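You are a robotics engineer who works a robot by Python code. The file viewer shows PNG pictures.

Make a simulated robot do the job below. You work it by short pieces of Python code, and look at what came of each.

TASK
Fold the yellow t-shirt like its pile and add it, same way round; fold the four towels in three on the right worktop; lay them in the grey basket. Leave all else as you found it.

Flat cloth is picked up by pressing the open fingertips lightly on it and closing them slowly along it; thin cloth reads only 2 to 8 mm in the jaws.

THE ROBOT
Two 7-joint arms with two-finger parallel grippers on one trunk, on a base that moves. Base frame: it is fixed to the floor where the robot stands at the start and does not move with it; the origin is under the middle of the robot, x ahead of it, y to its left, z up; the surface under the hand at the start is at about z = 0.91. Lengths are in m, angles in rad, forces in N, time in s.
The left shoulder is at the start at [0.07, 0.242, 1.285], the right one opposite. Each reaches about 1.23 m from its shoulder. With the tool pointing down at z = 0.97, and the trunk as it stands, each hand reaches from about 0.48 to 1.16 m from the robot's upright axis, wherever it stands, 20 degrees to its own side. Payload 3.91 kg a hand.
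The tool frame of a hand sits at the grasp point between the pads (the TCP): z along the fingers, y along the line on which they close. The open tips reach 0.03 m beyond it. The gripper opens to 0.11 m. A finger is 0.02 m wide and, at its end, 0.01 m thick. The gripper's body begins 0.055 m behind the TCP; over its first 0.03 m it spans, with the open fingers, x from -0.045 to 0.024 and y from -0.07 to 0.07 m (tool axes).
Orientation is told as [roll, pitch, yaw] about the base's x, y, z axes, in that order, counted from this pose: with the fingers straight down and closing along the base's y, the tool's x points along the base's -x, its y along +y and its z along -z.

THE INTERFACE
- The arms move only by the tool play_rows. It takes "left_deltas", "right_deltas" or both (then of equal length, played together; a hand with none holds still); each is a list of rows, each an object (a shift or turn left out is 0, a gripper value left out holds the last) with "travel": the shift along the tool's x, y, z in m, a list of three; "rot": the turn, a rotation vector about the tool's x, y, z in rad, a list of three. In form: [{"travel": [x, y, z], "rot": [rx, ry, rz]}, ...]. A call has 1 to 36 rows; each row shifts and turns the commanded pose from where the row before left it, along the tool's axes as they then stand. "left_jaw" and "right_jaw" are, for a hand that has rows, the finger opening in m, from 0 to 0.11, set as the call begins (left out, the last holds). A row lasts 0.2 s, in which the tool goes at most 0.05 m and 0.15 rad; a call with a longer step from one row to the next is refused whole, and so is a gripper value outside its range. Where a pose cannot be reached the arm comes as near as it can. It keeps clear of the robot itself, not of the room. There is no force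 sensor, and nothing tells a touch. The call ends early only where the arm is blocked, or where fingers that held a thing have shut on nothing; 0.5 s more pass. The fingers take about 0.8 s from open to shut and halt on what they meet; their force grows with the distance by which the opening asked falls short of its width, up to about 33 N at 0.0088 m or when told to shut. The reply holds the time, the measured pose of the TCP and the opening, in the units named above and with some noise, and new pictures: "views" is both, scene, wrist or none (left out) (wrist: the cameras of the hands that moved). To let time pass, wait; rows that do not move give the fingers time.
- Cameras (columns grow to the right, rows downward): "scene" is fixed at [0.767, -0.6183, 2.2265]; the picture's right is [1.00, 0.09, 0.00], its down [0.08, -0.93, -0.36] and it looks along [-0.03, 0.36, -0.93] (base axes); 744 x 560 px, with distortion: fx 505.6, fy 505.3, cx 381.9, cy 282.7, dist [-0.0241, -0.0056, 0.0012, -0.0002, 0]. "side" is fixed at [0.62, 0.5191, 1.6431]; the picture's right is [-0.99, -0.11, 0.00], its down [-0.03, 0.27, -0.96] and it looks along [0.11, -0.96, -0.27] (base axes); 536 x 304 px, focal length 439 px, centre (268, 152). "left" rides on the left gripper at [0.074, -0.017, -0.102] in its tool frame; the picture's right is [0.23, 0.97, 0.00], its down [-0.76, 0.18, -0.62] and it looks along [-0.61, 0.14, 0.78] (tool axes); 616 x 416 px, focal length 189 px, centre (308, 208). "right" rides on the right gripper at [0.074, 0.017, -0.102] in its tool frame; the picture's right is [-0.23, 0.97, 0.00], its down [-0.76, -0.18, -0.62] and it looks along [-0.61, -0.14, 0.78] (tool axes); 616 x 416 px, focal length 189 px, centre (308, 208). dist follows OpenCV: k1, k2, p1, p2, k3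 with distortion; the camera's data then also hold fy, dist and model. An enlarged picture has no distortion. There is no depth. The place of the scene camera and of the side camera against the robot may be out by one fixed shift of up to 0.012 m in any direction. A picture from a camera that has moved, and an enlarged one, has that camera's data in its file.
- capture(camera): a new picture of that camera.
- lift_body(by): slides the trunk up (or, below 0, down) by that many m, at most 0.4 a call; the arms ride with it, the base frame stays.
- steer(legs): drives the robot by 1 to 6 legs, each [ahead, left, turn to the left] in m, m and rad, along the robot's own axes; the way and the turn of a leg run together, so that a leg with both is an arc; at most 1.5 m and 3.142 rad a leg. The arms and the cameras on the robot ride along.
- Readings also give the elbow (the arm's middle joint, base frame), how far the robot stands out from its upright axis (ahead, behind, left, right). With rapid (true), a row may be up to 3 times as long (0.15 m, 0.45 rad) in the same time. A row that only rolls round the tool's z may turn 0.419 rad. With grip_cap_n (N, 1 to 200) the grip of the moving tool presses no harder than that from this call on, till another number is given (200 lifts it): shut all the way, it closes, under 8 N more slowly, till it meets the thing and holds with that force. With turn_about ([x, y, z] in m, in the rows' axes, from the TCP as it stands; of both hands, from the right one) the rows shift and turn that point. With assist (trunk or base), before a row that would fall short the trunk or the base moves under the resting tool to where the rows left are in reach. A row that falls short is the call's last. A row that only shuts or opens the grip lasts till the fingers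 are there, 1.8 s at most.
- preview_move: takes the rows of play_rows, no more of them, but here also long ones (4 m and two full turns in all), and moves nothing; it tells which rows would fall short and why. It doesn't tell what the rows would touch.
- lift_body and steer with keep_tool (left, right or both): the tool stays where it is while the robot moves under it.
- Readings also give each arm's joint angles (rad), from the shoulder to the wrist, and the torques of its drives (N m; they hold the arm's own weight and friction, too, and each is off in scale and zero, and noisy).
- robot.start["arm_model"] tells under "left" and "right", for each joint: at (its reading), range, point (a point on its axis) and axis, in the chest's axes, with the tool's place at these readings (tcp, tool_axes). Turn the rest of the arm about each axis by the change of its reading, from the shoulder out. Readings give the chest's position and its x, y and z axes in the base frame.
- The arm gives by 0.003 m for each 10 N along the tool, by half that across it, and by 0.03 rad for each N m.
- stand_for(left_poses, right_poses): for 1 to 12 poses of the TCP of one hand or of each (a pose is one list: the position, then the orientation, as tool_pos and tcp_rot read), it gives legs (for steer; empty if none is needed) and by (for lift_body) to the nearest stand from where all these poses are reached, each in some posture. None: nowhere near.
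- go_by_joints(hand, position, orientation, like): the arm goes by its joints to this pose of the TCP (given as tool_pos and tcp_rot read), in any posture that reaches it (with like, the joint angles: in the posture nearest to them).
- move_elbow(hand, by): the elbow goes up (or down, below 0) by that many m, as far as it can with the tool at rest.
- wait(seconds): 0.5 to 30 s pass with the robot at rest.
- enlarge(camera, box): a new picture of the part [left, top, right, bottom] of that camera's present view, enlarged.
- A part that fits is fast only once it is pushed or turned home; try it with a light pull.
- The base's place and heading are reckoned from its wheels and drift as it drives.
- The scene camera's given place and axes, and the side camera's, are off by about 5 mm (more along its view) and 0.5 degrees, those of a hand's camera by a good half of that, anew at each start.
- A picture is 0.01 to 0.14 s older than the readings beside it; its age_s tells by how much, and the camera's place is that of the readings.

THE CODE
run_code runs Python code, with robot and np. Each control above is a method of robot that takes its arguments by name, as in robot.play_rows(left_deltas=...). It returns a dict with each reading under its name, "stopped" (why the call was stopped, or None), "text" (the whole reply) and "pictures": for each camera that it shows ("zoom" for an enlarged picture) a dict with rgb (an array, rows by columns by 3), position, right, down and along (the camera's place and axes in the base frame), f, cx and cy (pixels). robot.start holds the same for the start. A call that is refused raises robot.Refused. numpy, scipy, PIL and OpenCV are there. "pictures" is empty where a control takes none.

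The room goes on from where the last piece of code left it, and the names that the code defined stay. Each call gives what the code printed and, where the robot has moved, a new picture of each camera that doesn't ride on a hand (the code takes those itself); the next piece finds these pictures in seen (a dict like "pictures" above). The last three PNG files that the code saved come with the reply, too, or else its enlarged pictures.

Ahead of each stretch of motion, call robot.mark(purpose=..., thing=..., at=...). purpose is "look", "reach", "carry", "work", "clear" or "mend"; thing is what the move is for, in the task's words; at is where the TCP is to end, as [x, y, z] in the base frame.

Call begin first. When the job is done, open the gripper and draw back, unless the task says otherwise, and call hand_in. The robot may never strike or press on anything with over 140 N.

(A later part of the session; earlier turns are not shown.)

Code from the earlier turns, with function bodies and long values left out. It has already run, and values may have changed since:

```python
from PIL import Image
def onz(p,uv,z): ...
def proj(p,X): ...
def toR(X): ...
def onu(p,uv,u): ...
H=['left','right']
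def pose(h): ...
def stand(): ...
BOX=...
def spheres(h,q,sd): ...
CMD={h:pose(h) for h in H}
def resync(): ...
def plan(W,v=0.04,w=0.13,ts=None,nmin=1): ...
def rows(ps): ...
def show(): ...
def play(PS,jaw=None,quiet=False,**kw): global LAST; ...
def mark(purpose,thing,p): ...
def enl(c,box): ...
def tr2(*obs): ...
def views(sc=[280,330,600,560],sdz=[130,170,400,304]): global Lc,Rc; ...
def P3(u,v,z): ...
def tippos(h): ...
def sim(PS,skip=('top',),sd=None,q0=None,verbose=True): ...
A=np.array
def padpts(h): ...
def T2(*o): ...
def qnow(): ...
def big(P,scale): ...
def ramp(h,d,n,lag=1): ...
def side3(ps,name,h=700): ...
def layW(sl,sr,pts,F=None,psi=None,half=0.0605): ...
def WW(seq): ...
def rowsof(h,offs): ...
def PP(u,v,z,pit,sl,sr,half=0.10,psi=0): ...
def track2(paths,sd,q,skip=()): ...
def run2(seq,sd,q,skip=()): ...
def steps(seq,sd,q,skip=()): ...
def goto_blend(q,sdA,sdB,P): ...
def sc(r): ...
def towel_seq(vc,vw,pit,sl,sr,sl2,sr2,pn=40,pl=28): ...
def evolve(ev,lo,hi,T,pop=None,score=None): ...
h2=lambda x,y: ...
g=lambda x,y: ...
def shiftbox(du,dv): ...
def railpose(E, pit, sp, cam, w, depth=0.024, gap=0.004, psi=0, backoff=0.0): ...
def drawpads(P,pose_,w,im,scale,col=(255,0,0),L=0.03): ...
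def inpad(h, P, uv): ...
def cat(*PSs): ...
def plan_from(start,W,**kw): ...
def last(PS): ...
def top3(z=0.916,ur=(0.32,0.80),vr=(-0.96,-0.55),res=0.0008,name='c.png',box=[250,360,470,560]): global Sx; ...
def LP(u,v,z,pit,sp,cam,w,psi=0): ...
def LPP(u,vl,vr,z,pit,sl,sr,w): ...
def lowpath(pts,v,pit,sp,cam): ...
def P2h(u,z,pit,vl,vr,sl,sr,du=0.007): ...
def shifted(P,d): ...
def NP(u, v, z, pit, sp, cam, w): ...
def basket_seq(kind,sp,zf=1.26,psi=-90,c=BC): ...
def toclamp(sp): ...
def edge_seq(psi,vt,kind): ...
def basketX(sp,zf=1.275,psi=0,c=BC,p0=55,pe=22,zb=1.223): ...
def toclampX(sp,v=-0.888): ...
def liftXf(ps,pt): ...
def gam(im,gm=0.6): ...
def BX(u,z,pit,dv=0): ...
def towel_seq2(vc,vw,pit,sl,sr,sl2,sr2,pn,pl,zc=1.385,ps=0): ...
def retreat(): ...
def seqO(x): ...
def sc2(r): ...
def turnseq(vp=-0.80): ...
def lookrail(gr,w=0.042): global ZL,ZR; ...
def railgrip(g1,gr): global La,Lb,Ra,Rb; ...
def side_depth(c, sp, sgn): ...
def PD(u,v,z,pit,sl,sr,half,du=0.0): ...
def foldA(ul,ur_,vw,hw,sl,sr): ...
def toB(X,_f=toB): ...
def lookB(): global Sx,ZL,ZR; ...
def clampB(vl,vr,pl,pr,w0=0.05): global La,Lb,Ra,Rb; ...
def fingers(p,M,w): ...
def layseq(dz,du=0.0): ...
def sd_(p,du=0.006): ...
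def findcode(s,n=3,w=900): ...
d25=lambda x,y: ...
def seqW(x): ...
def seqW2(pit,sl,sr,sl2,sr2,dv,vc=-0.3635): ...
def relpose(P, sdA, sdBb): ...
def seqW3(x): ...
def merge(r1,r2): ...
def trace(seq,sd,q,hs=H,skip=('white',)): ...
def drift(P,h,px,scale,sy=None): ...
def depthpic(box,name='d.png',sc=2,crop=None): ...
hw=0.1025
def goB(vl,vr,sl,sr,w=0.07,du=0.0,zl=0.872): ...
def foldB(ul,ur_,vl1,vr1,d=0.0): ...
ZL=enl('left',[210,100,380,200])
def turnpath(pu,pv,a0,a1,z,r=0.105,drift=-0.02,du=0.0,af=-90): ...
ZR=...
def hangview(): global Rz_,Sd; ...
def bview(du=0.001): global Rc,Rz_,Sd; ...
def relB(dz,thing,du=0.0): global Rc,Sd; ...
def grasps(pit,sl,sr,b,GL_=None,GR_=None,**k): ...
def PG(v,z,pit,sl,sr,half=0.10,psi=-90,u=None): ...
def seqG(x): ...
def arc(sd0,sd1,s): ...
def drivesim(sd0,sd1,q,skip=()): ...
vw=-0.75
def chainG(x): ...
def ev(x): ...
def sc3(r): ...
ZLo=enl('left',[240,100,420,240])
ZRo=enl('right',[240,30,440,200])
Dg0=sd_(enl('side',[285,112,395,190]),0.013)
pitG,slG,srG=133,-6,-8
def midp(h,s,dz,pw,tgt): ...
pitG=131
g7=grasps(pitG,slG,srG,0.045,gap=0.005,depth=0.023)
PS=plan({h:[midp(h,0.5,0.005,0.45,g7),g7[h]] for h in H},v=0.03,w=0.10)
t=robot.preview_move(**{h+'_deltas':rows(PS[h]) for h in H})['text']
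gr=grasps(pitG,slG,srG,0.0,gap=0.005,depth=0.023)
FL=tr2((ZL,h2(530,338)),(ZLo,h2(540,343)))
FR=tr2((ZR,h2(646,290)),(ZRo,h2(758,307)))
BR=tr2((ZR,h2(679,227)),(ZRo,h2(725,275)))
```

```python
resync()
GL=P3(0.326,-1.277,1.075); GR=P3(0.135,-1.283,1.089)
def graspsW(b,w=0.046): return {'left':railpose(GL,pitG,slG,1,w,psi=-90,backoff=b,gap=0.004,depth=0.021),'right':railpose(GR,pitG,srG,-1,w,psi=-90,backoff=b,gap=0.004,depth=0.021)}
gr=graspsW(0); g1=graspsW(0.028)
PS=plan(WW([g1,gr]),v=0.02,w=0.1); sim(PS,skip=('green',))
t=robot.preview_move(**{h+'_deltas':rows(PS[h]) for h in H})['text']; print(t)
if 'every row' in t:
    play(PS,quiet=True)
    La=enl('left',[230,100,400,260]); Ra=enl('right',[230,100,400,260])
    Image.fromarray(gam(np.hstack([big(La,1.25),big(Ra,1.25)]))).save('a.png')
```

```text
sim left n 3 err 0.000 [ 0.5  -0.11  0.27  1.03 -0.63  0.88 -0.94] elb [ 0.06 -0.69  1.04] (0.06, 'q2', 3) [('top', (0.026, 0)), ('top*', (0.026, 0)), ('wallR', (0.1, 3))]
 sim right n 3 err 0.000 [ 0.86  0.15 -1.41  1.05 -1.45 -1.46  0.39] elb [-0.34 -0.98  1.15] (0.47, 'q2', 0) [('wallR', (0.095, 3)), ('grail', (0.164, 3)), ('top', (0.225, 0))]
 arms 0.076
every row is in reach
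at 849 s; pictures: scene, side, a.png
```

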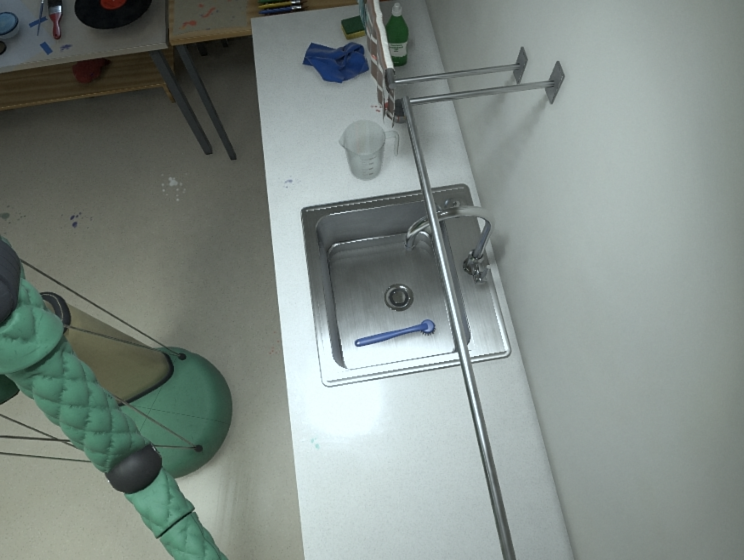

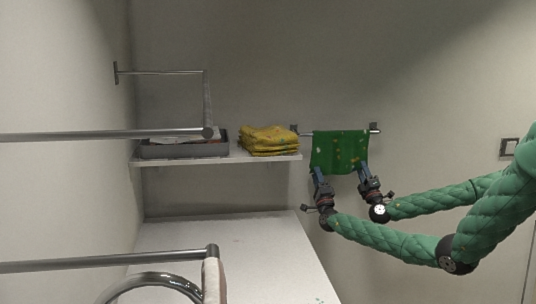

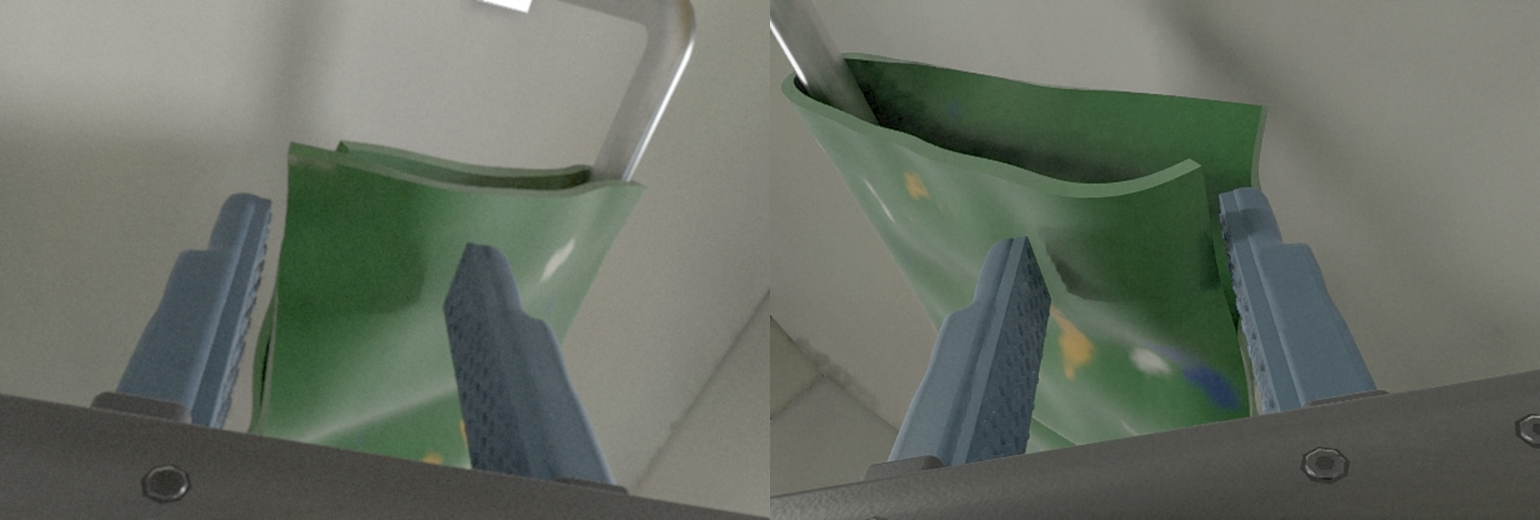

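```python
La=enl('left',[230,100,400,260]); Ra=enl('right',[230,100,400,260]); Dn=sd_(enl('side',[295,140,385,195]),0.013)
Image.fromarray(gam(np.hstack([big(La,1.25),big(Ra,1.25)]))).save('a.png'); Image.fromarray(gam(big(Dn,2.5))).save('b.png')
show()
for h in H: print(h,[x.round(3) for x in padpts(h).values()])
```

```text
left [ 0.324  -1.2575  1.0836] d [-1.1  0.3  0.1] rot err 0.007 w 0.046 q [ 0.49 -0.12  0.26  1.05 -0.62  0.88 -0.94] elb [ 0.05 -0.68  1.04]
  right [ 0.1341 -1.2639  1.098 ] d [ 0.4 -0.   0.5] rot err 0.009 w 0.0456 q [ 0.86  0.15 -1.4   1.08 -1.45 -1.47  0.37] elb [-0.35 -0.97  1.15]
  stand [-0.2591 -0.419  -1.1953  1.4952] t 848.9 stopped None
left [array([ 0.317, -1.296,  1.087]), array([ 0.317, -1.265,  1.121]), array([ 0.337, -1.294,  1.085]), array([ 0.337, -1.264,  1.12 ])]
right [array([ 0.148, -1.271,  1.134]), array([ 0.148, -1.3  ,  1.099]), array([ 0.128, -1.273,  1.136]), array([ 0.128, -1.302,  1.101])]
at 850 s; pictures: a.png, b.png
```

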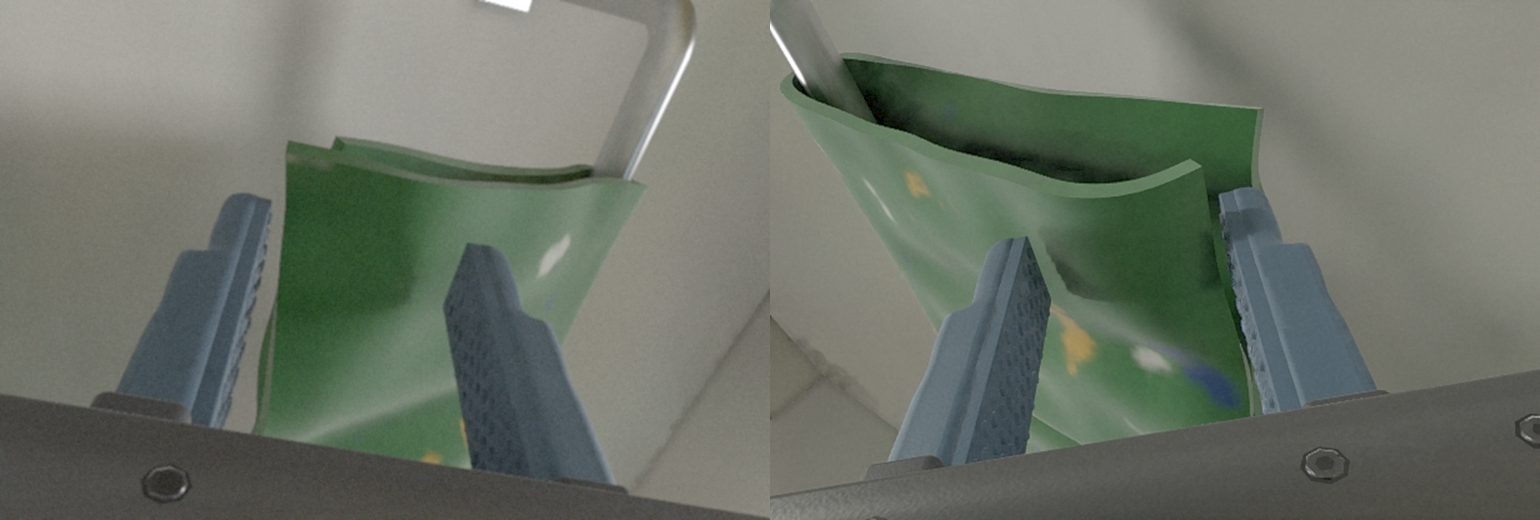

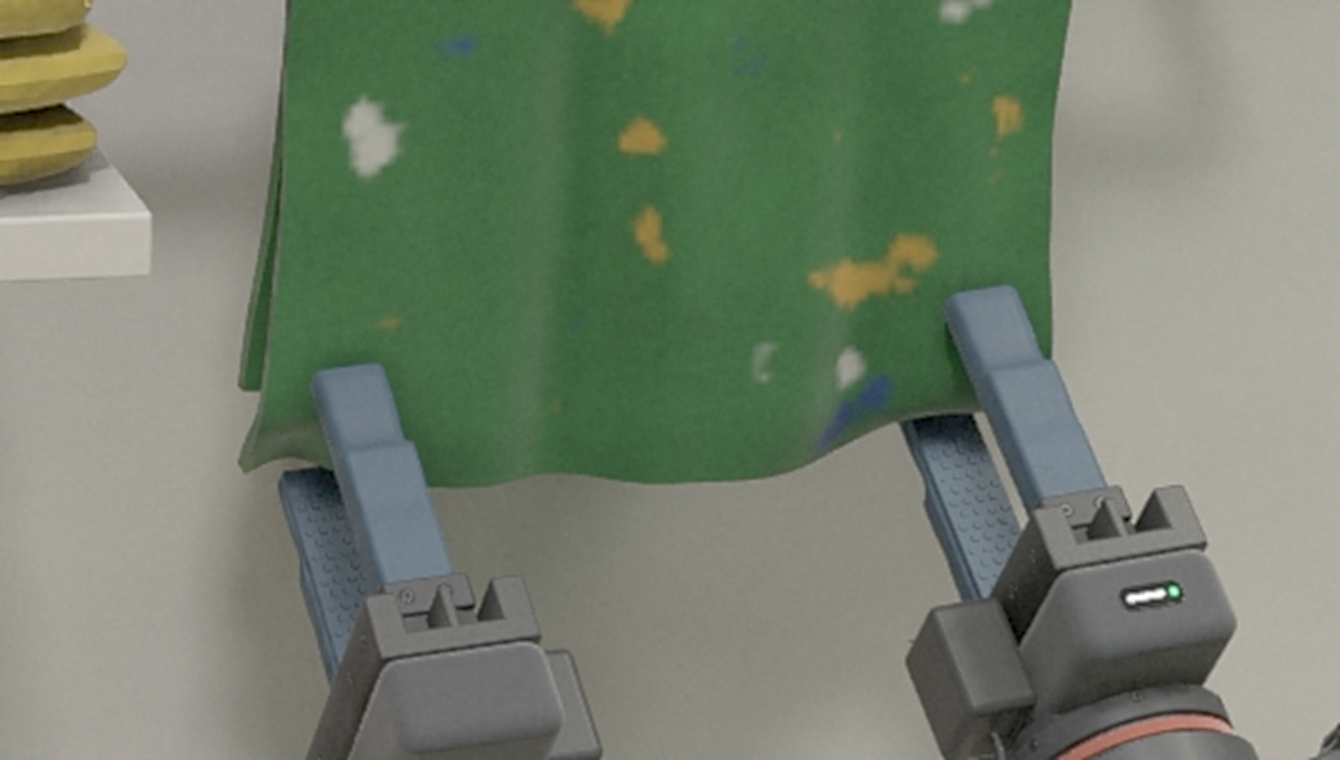

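```python
mark('mend','green towel',P3(0.23,-1.26,1.09))
play({h:ramp(h,(0,0.001,-0.004),3,0) for h in H},jaw=0.058)
La=enl('left',[230,100,400,260]); Ra=enl('right',[230,100,400,260]); Dn=sd_(enl('side',[295,140,385,195]),0.013)
Image.fromarray(gam(np.hstack([big(La,1.25),big(Ra,1.25)]))).save('a.png'); Image.fromarray(gam(big(Dn,2.5))).save('b.png')
```

```text
left [ 0.3243 -1.2565  1.0793] d [-0.8  0.3 -0.2] rot err 0.006 w 0.058 q [ 0.49 -0.12  0.27  1.04 -0.62  0.88 -0.94] elb [ 0.05 -0.68  1.04]
  right [ 0.1338 -1.2626  1.0944] d [0.  0.2 0.9] rot err 0.009 w 0.0576 q [ 0.85  0.15 -1.4   1.08 -1.45 -1.47  0.37] elb [-0.35 -0.97  1.14]
  stand [-0.2591 -0.419  -1.1953  1.4952] t 852.1 stopped None
at 852 s; pictures: scene, side, a.png, b.png
```

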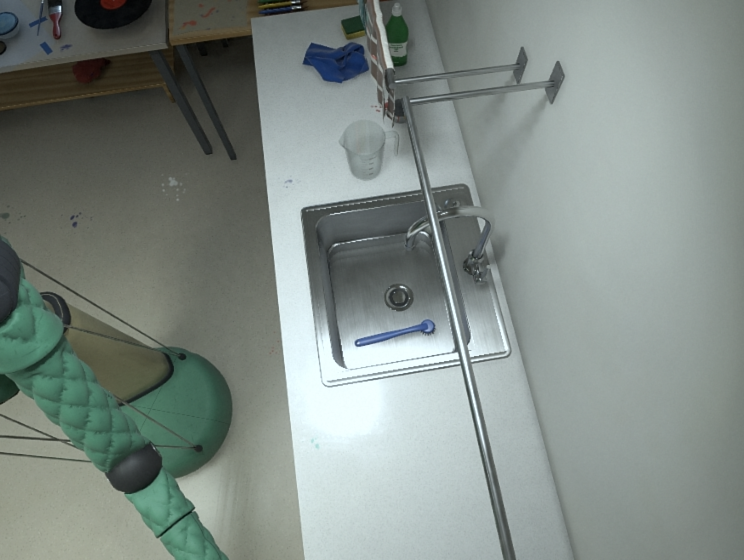

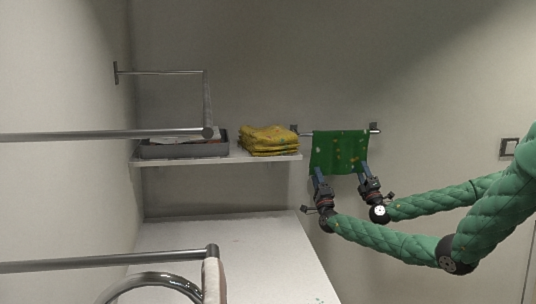

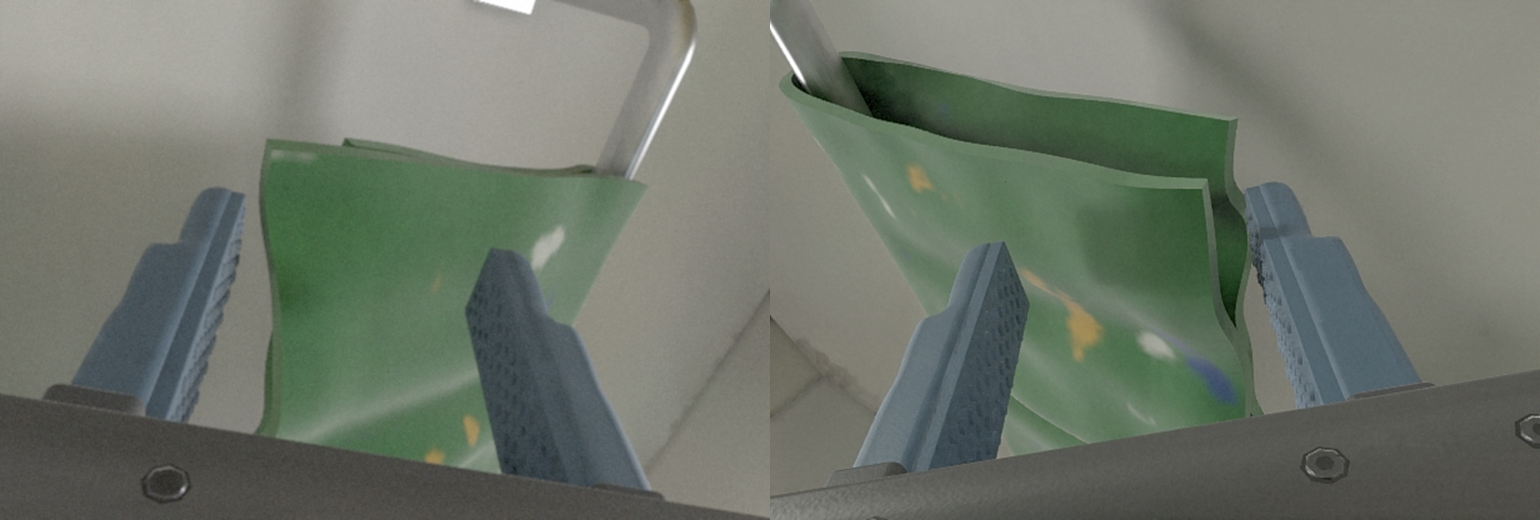

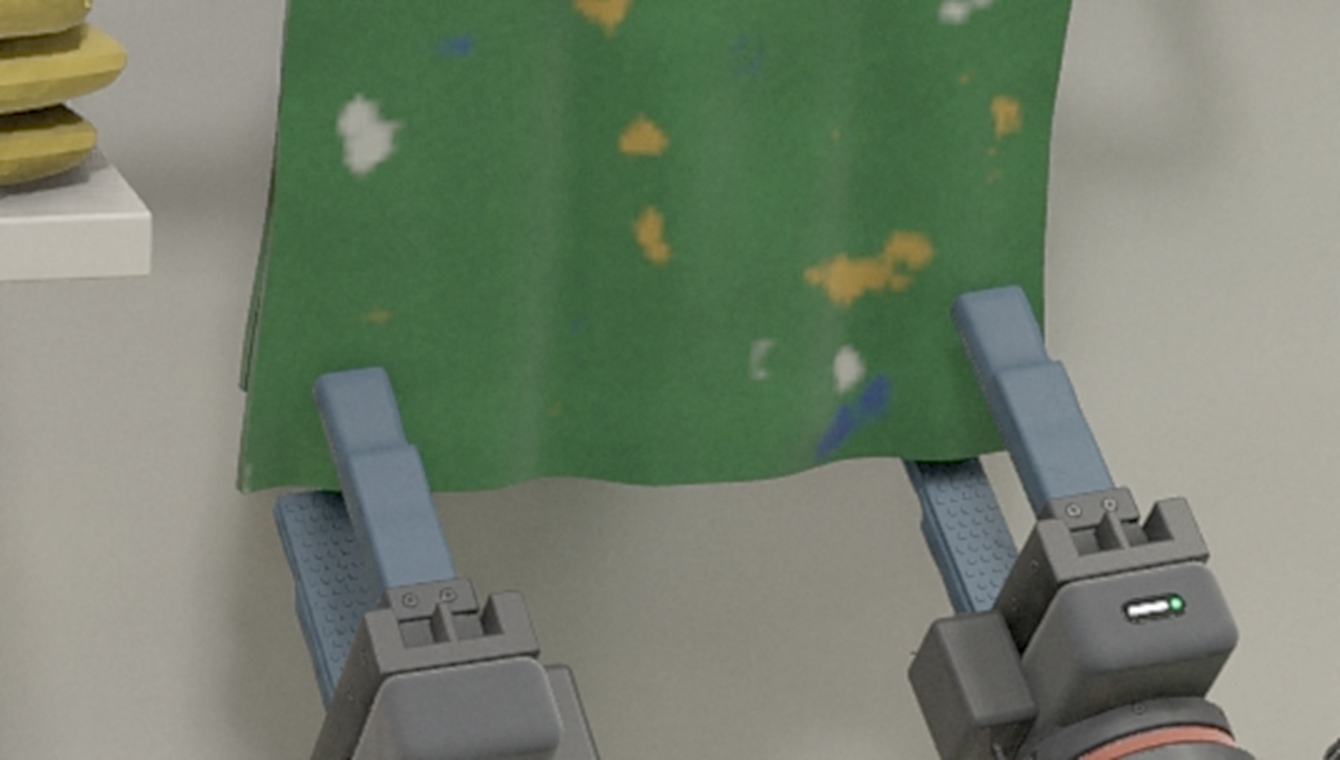

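```python
print('FL',T2((La,g(266,141)),(Dn,d25(244,490))))
print('FR',onu(Ra,g(1205-770,181),0.1155),'BR',onu(Ra,g(1233-770,120),0.1141))
print('L edge',[toR(onz(La,g(*p),1.075)).round(3) for p in ((263,190),(270,240),(276,300))])
for h in H: print(h,[x.round(3) for x in padpts(h).values()])
for h in H: print(h,[(proj(Dn,toB(x))[0]*2.5).round(0) for x in padpts(h).values()])
La2=enl('left',[230,100,400,260]); print(np.abs(La2['rgb'].astype(int)-La['rgb']).mean())
Image.fromarray(gam(big(La2,2))).save('a.png')
```

```text
FL (array([ 0.349, -1.295,  1.076]), array([0.0004, 0.0004]))
FR [ 0.1155 -1.2927  1.0924] BR [ 0.1141 -1.3134  1.0986]
L edge [array([ 0.339, -1.291,  1.075]), array([ 0.33 , -1.286,  1.075]), array([ 0.317, -1.28 ,  1.075])]
left [array([ 0.317, -1.299,  1.078]), array([ 0.318, -1.261,  1.121]), array([ 0.337, -1.297,  1.076]), array([ 0.338, -1.259,  1.12 ])]
right [array([ 0.148, -1.265,  1.135]), array([ 0.148, -1.303,  1.091]), array([ 0.128, -1.268,  1.137]), array([ 0.128, -1.305,  1.093])]
left [array([343., 476.]), array([380., 373.]), array([278., 485.]), array([313., 383.])]
right [array([949., 301.]), array([898., 405.]), array([1012.,  290.]), array([961., 395.])]
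2.3274277805527808
at 853 s; pictures: a.png
```

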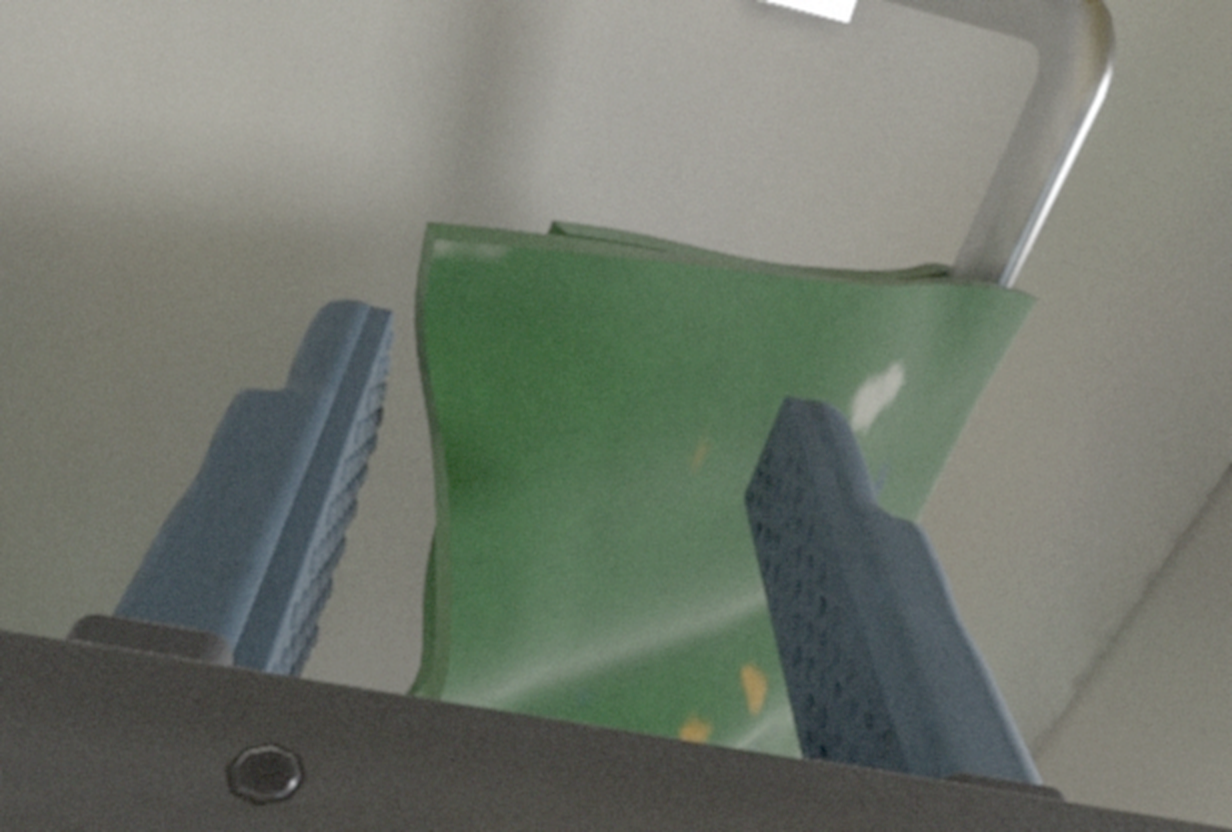

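```python
s=CMD['left']
play({'left':[s,shifted(s,(0.001,-0.002,-0.003)),shifted(s,(0.002,-0.008,-0.005)),shifted(s,(0.002,-0.012,-0.005))]},quiet=True)
La=enl('left',[230,100,400,260]); Ra=enl('right',[230,100,400,260])
Image.fromarray(gam(np.hstack([big(La,1.25),big(Ra,1.25)]))).save('a.png'); Dn=sd_(enl('side',[295,140,385,195]),0.013); Image.fromarray(gam(big(Dn,2))).save('b.png')
```

```text
at 855 s; pictures: scene, side, a.png, b.png
```

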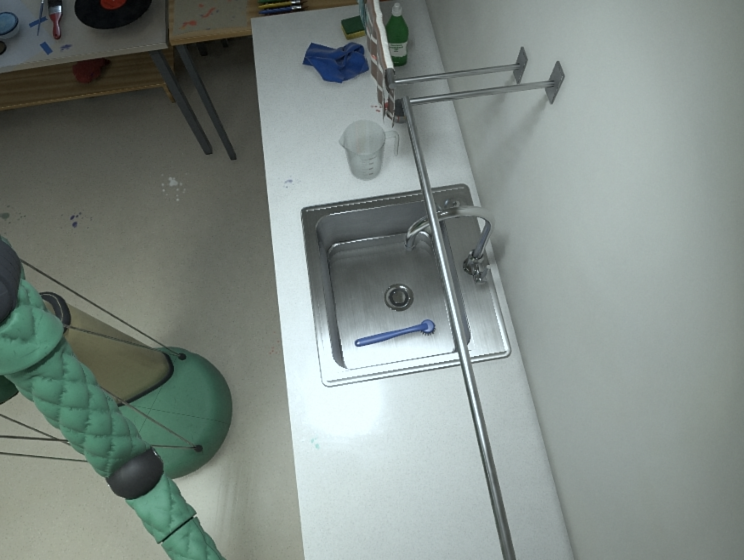

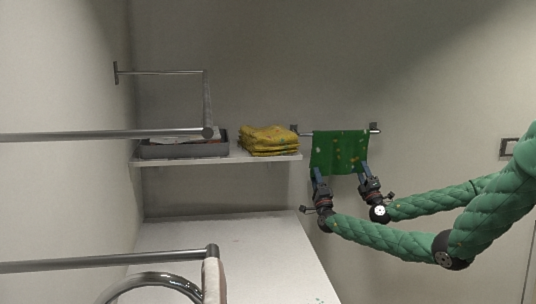

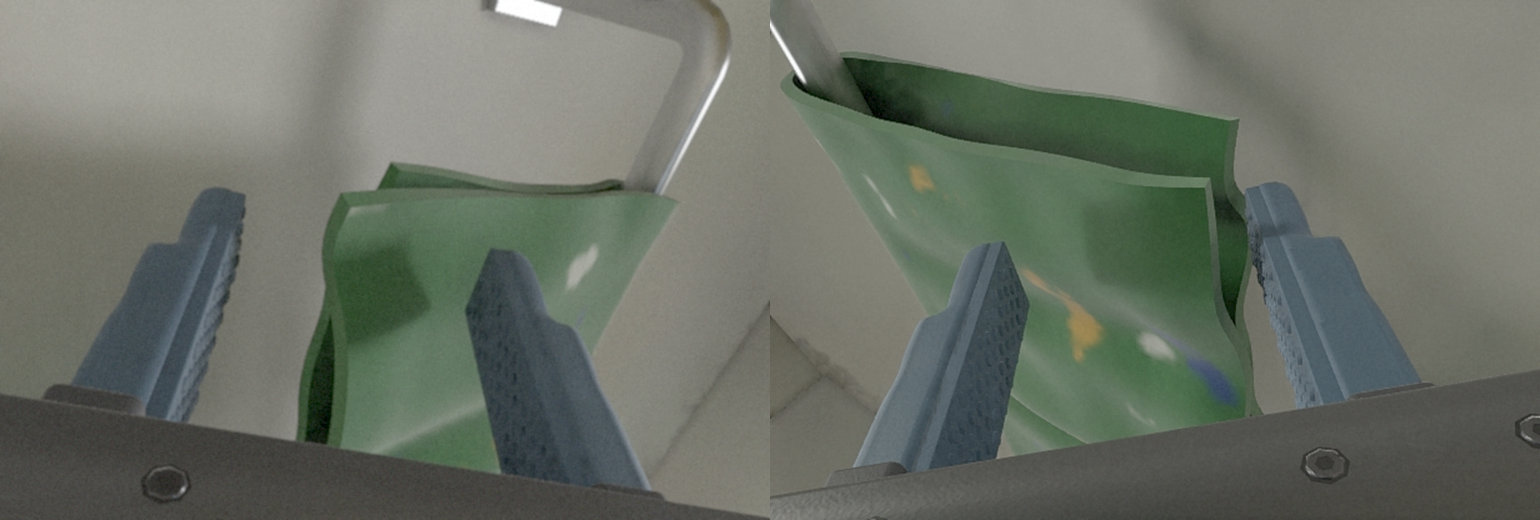

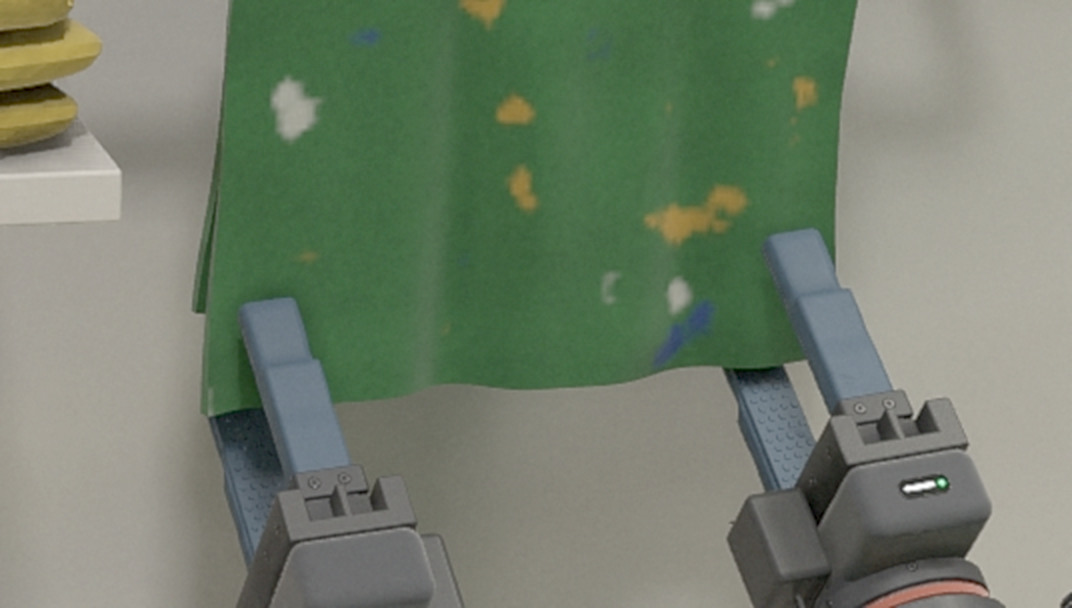

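```python
mark('reach','green towel',P3(0.23,-1.26,1.09))
play({'left':ramp('left',(-0.001,0.008,0.008),3,0),'right':ramp('right',(0,0,0.003),3,0)},jaw=0.0,grip_cap_n=25)
Lb=enl('left',[230,100,400,260]); Rb=enl('right',[230,100,400,260])
Image.fromarray(gam(np.hstack([big(Lb,1.25),big(Rb,1.25)]))).save('a.png'); Dn=sd_(enl('side',[295,140,385,195]),0.013); Image.fromarray(gam(big(Dn,2))).save('b.png')
for h in H: print(h,tippos(h))
```

```text
left [ 0.3253 -1.2603  1.0823] d [-0.8  0.5 -0.2] rot err 0.004 w 0.0229 q [ 0.49 -0.11  0.26  1.04 -0.62  0.88 -0.94] elb [ 0.05 -0.68  1.04]
  right [ 0.1335 -1.2623  1.0974] d [-0.3  0.5  0.9] rot err 0.008 w 0.0225 q [ 0.85  0.16 -1.4   1.08 -1.45 -1.46  0.36] elb [-0.35 -0.97  1.15]
  stand [-0.2591 -0.419  -1.1953  1.4952] t 855.9 stopped None
left [ 0.3292 -1.2833  1.102 ]
right [ 0.1379 -1.2852  1.116 ]
at 857 s; pictures: scene, side, a.png, b.png
```

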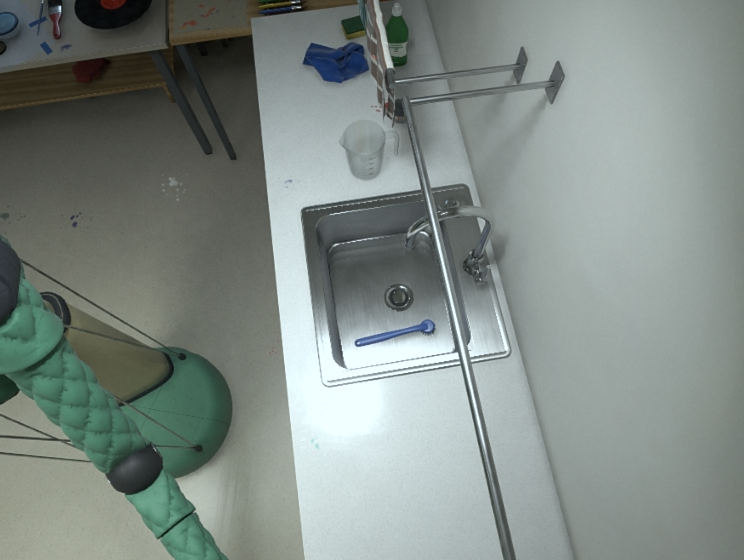

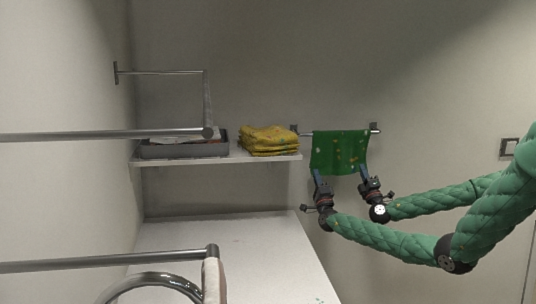

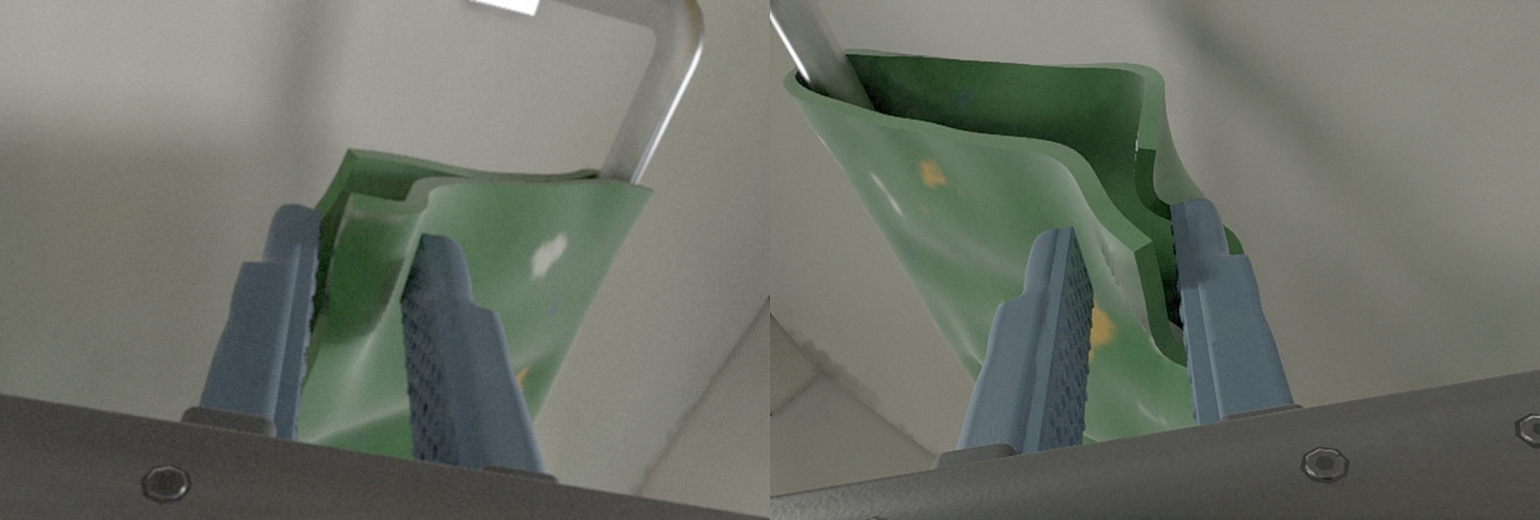

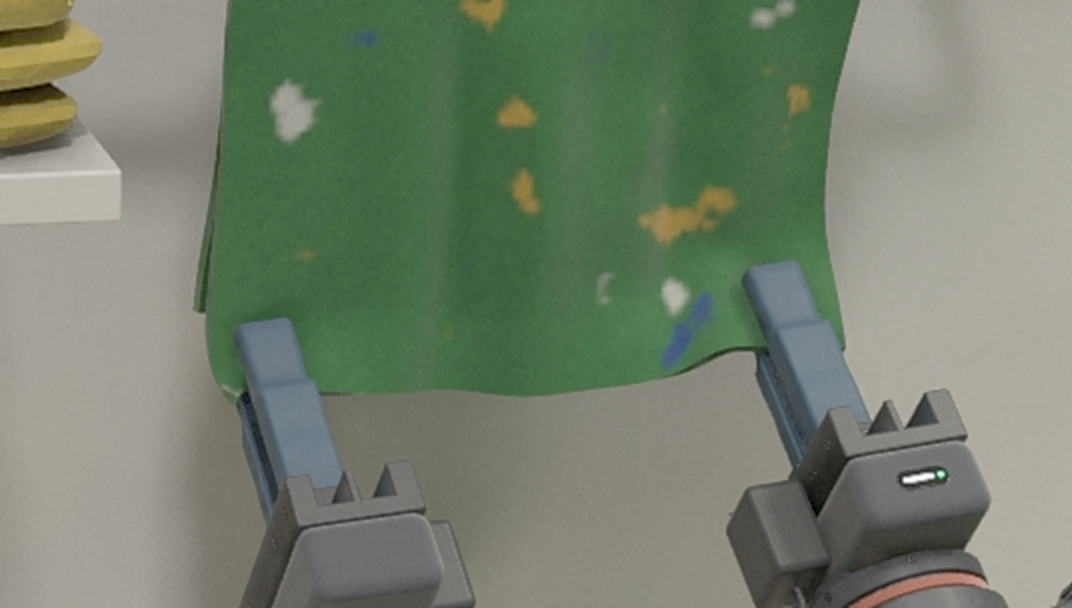

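```python
Lb=enl('left',[250,120,380,250]); Rb=enl('right',[240,110,380,250])
Image.fromarray(gam(np.hstack([big(Lb,1.25),big(Rb,1.25)]))).save('a.png'); Dn=sd_(enl('side',[295,140,385,195]),0.013); Image.fromarray(gam(big(Dn,2))).save('b.png')
r=robot.preview_move(right_deltas=[{'travel':[0,0,0]}]); print({k:v for k,v in r.items() if 'grip' in k}, r['text'][:300])
```

```text
{} every row is in reach
at 858 s; pictures: scene, side, a.png, b.png
```

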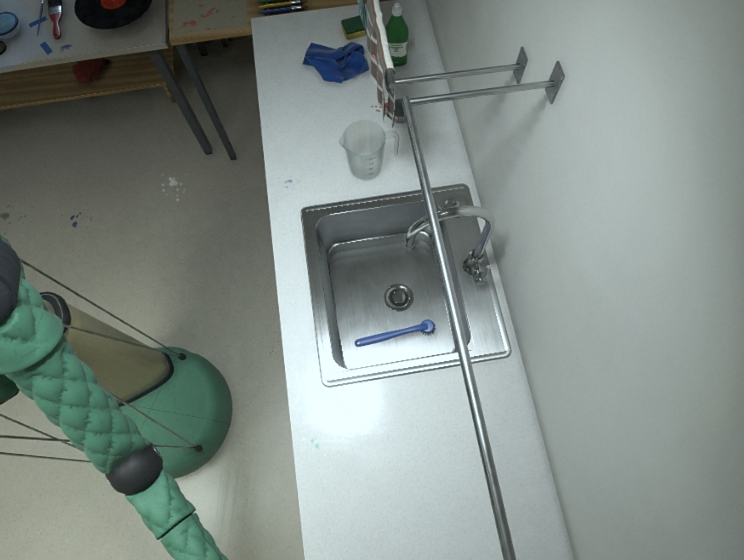

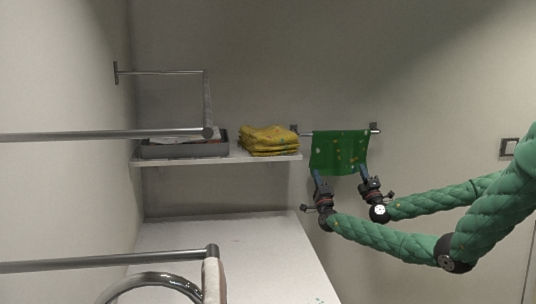

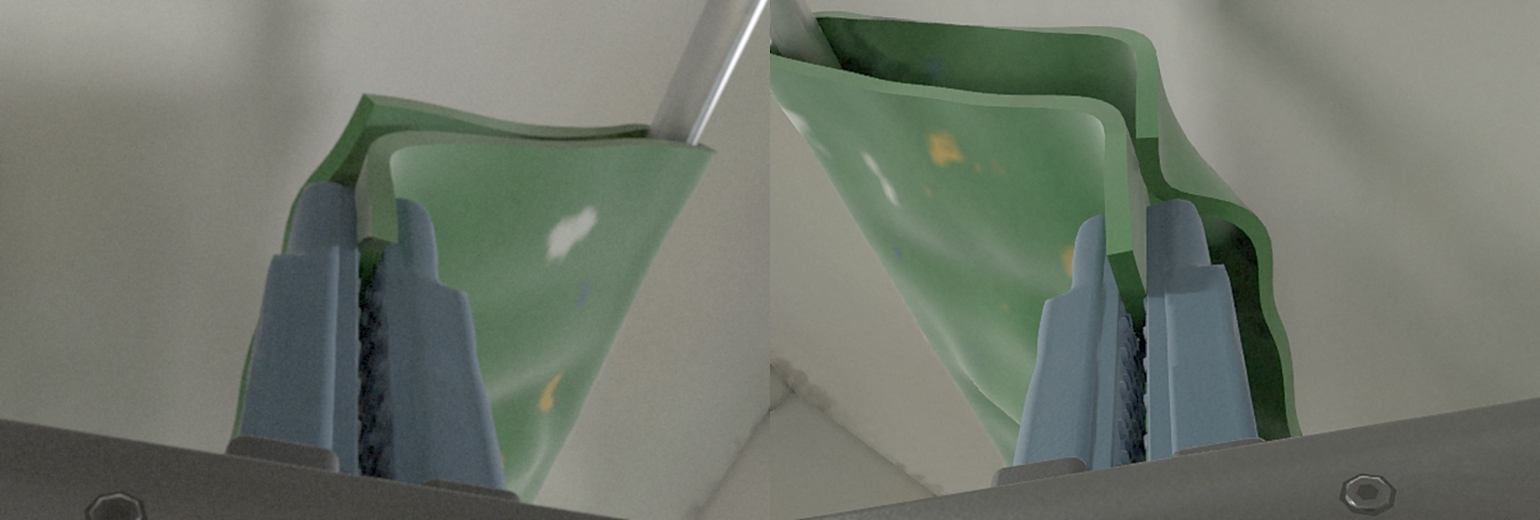

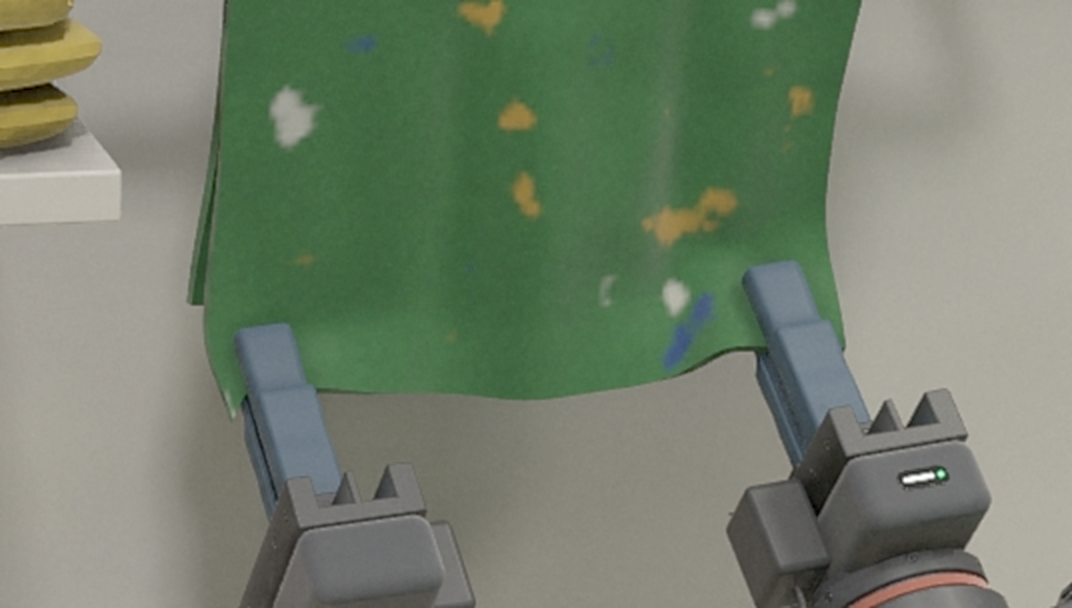

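```python
sd1=stand(); sd2=A([-0.295,-0.475,-0.31,1.494]); sl2,sr2=4,-8; ug=0.233
E=PP(0.337,vw,1.285,68,sl2,sr2,0.103); E={h:relpose(E[h],sd1,sd2) for h in H}
c=np.mean([E[h][0]+0.03*E[h][1][:,2] for h in H],0); ps=np.degrees(sd1[2]-sd2[2]); print(c,ps)
mx=lambda s:(slG+(sl2-slG)*s,srG+(sr2-srG)*s)
pull=[PG(-1.22,1.175,113,slG,srG,0.0965),PG(-1.12,1.23,88,*mx(0.2),0.099,u=ug-0.015),PG(-1.01,1.265,72,*mx(0.5),0.102,-90+(ps+90)*0.25,u=ug+(c[0]-ug)*0.3),PG(-0.985,1.285,69,*mx(0.8),0.103,-90+(ps+90)*0.7,u=ug+(c[0]-ug)*0.7),E]
PSg=plan(WW(pull),v=0.032,w=0.10); q=sim(PSg,skip=('green',))
t=robot.preview_move(**{h+'_deltas':rows(PSg[h]) for h in H})['text']; print(t)
print([(PSg['right'][i][0]+0.03*PSg['right'][i][1][:,2]).round(3) for i in range(6)])
mark('carry','green towel',c)
play({h:PSg[h][:4] for h in H})
Lb=enl('left',[230,100,420,260]); Rb=enl('right',[200,90,420,260])
Image.fromarray(gam(np.hstack([big(Lb,1.25),big(Rb,1.25)]))).save('a.png')
```

```text
[-0.0719 -1.0824  1.285 ] -50.72552421129418
 sim left n 28 err 0.039 [ 0.44  0.19 -0.83  2.34 -0.59 -1.81 -0.77] elb [ 0.16 -0.61  1.02] (0.04, 'q4', 24) [('top', (0.046, 0)), ('top*', (0.046, 0)), ('shelf', (0.059, 6))]
 sim right n 28 err 0.001 [ 0.56  0.95 -0.71  2.35  0.4  -0.92 -0.74] elb [-0.78 -0.92  1.23] (0.02, 'q4', 22) [('wallR', (0.096, 0)), ('grail', (0.157, 3)), ('top', (0.232, 0))]
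 arms 0.076
left hand would fall short: row 20, 21, 22 (row 20: joint 4 at its end (1 is at the shoulder); short by 0.017 m and 0.035 rad; another posture of the arm reaches the last pose; with assist the robot looks for a place from which the rows are in reach)
[array([ 0.138, -1.285,  1.116]), array([ 0.138, -1.278,  1.124]), array([ 0.138, -1.265,  1.137]), array([ 0.137, -1.249,  1.152]), array([ 0.137, -1.233,  1.165]), array([ 0.136, -1.215,  1.178])]
  left [ 0.3251 -1.2206  1.134 ] d [-1.3  2.5  1.7] rot err 0.007 w 0.003 q [ 0.36 -0.02  0.11  1.37 -0.73  0.51 -0.71] elb [ 0.07 -0.61  1.  ]
  right [ 0.1329 -1.2224  1.1382] d [-0.4  1.4  1.8] rot err 0.005 w 0.0032 q [ 0.82  0.21 -1.35  1.34 -1.29 -1.42  0.17] elb [-0.38 -0.97  1.14]
  stand [-0.2591 -0.419  -1.1953  1.4956] t 860.2 stopped None
at 860 s; pictures: scene, side, a.png
```

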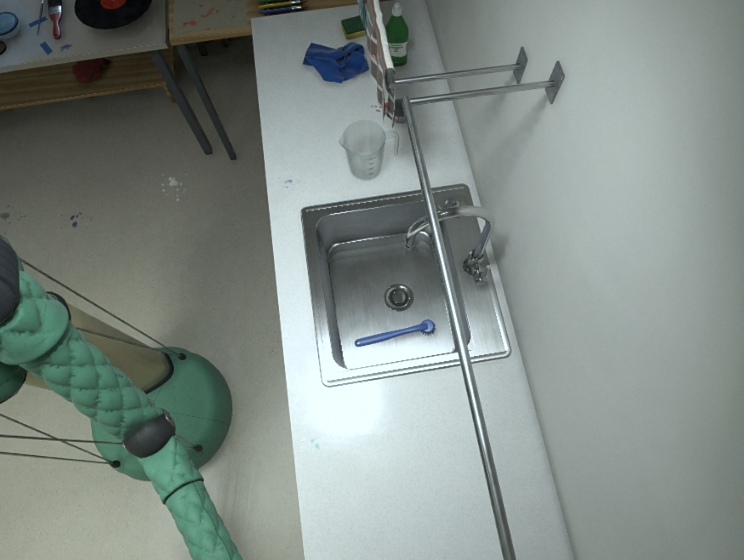

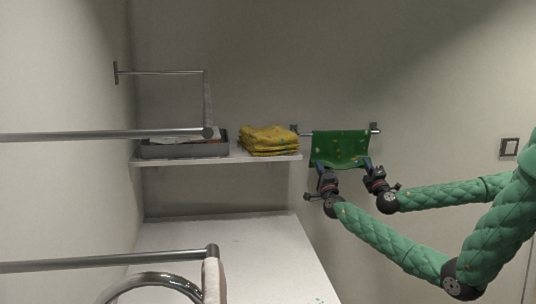

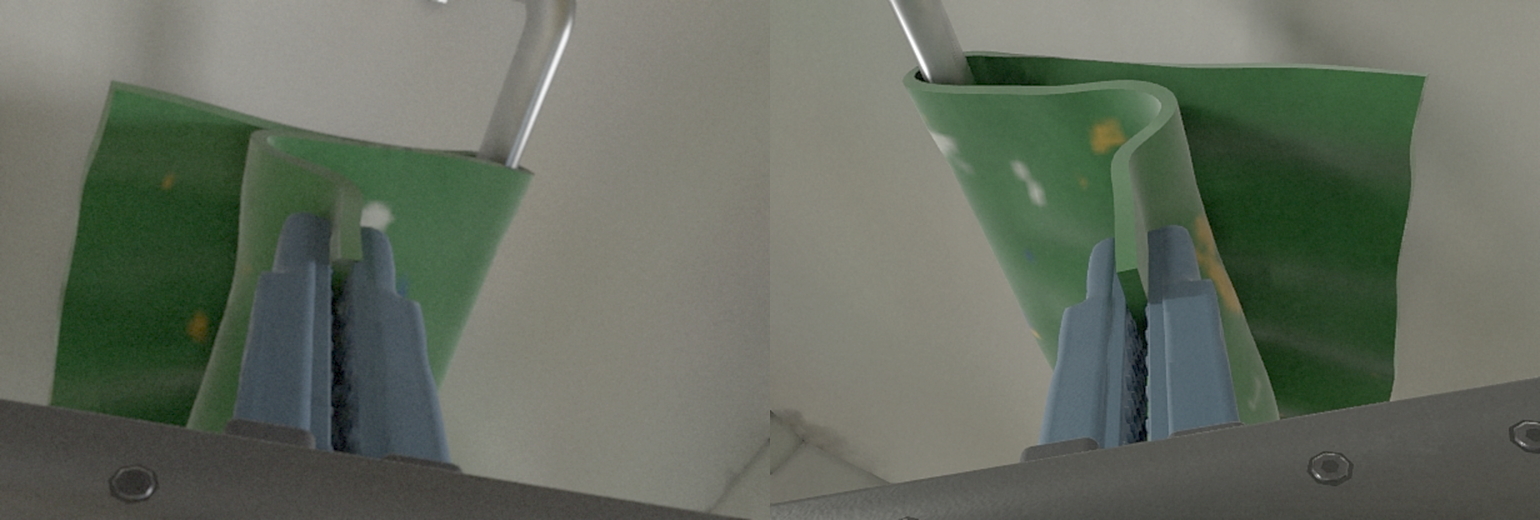

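```python
qn=qnow()
def pullW(x):
    z3,p3,ps3,u3,z4,p4,ps4,v4,pe,ue=x
    v3=-1.297+np.sqrt(0.31**2-(z3-1.26)**2)
    E=PP(ue,vw,1.285,pe,sl2,sr2,0.103); E={h:relpose(E[h],sd1,sd2) for h in H}
    return [PG(-1.19,1.19,105,slG,srG,0.097),PG(-1.10,(1.22+z3)/2,(100+p3)/2,*mx(0.2),0.099,u=(2*ug+u3)/3),PG(v3,z3,p3,*mx(0.5),0.102,ps3,u=u3),PG(v4,z4,p4,*mx(0.8),0.103,ps4,u=(u3-0.07)/2),E]
S2=[('drag',WW([PD(0.335,vw,1.20,55,4,-8,hw),PD(0.367,vw,1.10,40,4,-8,hw),PD(0.442,vw,0.995,26,4,-8,hw)]))]
def ev(x):
    r1=run2([('pull',WW(pullW(x)))],sd1,qn,('green',))
    if r1[1]>0.003: return r1[:-1]
    r2=run2(S2,sd2,r1[-1],('green',)); return merge(r1,r2)
lo=A([1.12,58,-92,0.15,1.2,58,-80,-1.08,60,0.33]); hi=A([1.33,85,-78,0.235,1.3,80,-55,-0.99,75,0.36])
def sc4(r): return -min(r[0][0],0.05)-min(r[2][0],0.14)*0.3+r[1]*5+max(0,r[3][0]-0.55)*0.05
pop=evolve(ev,lo,hi,40,score=sc4); print(len(pop))
for s,x,r in pop[:6]: print(round(s,4),x.round(2),r)
```

```text
722
-0.092 [  1.12  78.85 -87.3    0.17   1.24  78.7  -60.51  -1.06  73.08   0.34] ((0.067, 'r wallR s19 0'), 0.0, (0.14, 'l q4 7'), (0.39, 'l q6 1'))
-0.092 [  1.12  81.84 -89.96   0.17   1.21  80.   -68.45  -1.05  70.47   0.34] ((0.066, 'r wallR s19 0'), 0.0, (0.15, 'l q4 7'), (0.39, 'l q6 1'))
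-0.092 [  1.12  85.   -84.48   0.18   1.21  79.99 -64.98  -1.05  75.     0.36] ((0.063, 'r wallR s19 0'), 0.0, (0.15, 'l q4 7'), (0.38, 'l q6 1'))
-0.092 [  1.12  83.08 -89.13   0.18   1.2   74.68 -60.18  -1.05  69.62   0.35] ((0.066, 'r wallR s19 0'), 0.0, (0.14, 'l q4 7'), (0.41, 'l q6 5'))
-0.092 [  1.13  85.   -85.2    0.17   1.2   79.32 -67.2   -1.06  75.     0.36] ((0.064, 'r wallR s19 0'), 0.0, (0.16, 'l q6 1'), (0.38, 'l q6 1'))
-0.092 [  1.12  85.   -82.16   0.19   1.21  80.   -61.83  -1.05  73.78   0.35] ((0.062, 'r wallR s19 0'), 0.0, (0.15, 'l q4 7'), (0.38, 'l q6 1'))
at 860 s; pictures: none, as the robot has not moved
```

```python
Wp=pullW([1.135,80,-87,0.175,1.22,78,-62,-1.055,71,0.345]); Wp[0]=PG(-1.19,1.17,107,slG,srG,0.097); Wp[1]=PG(-1.10,1.16,91,*mx(0.2),0.099,u=0.215)
PS=plan(WW(Wp),v=0.03,w=0.10); q=sim(PS,skip=('green',))
t=robot.preview_move(**{h+'_deltas':rows(PS[h]) for h in H})['text']; print(t)
if 'every row' in t:
    play(PS)
    views([0,380,260,560],[280,100,536,304])
```

```text
sim left n 27 err 0.000 [ 0.5   0.26 -0.89  2.33 -0.58 -1.81 -0.69] elb [ 0.2  -0.62  1.04] (0.15, 'q4', 23) [('shelf', (0.079, 3)), ('pile', (0.097, 3)), ('top', (0.1, 5))]
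 sim right n 27 err 0.000 [ 0.82  1.06 -1.05  2.33  0.23 -0.82 -0.46] elb [-0.8  -0.96  1.31] (0.18, 'q4', 25) [('wallR', (0.15, 0)), ('grail', (0.157, 0)), ('shelf', (0.257, 3))]
 arms 0.078
every row is in reach
  left [-0.0074 -0.9992  1.2963] d [-4.1  0.9  1.6] rot err 0.003 w 0.003 q [ 0.49  0.25 -0.88  2.34 -0.58 -1.81 -0.7 ] elb [ 0.19 -0.61  1.04]
  right [-0.1694 -1.1329  1.2979] d [-1.8  1.8  3.2] rot err 0.006 w 0.0032 q [ 0.82  1.06 -1.04  2.35  0.23 -0.84 -0.46] elb [-0.8  -0.95  1.31]
  stand [-0.2591 -0.419  -1.1953  1.4949] t 868.9 stopped None
at 870 s; pictures: scene, side, a.png, b.png
```

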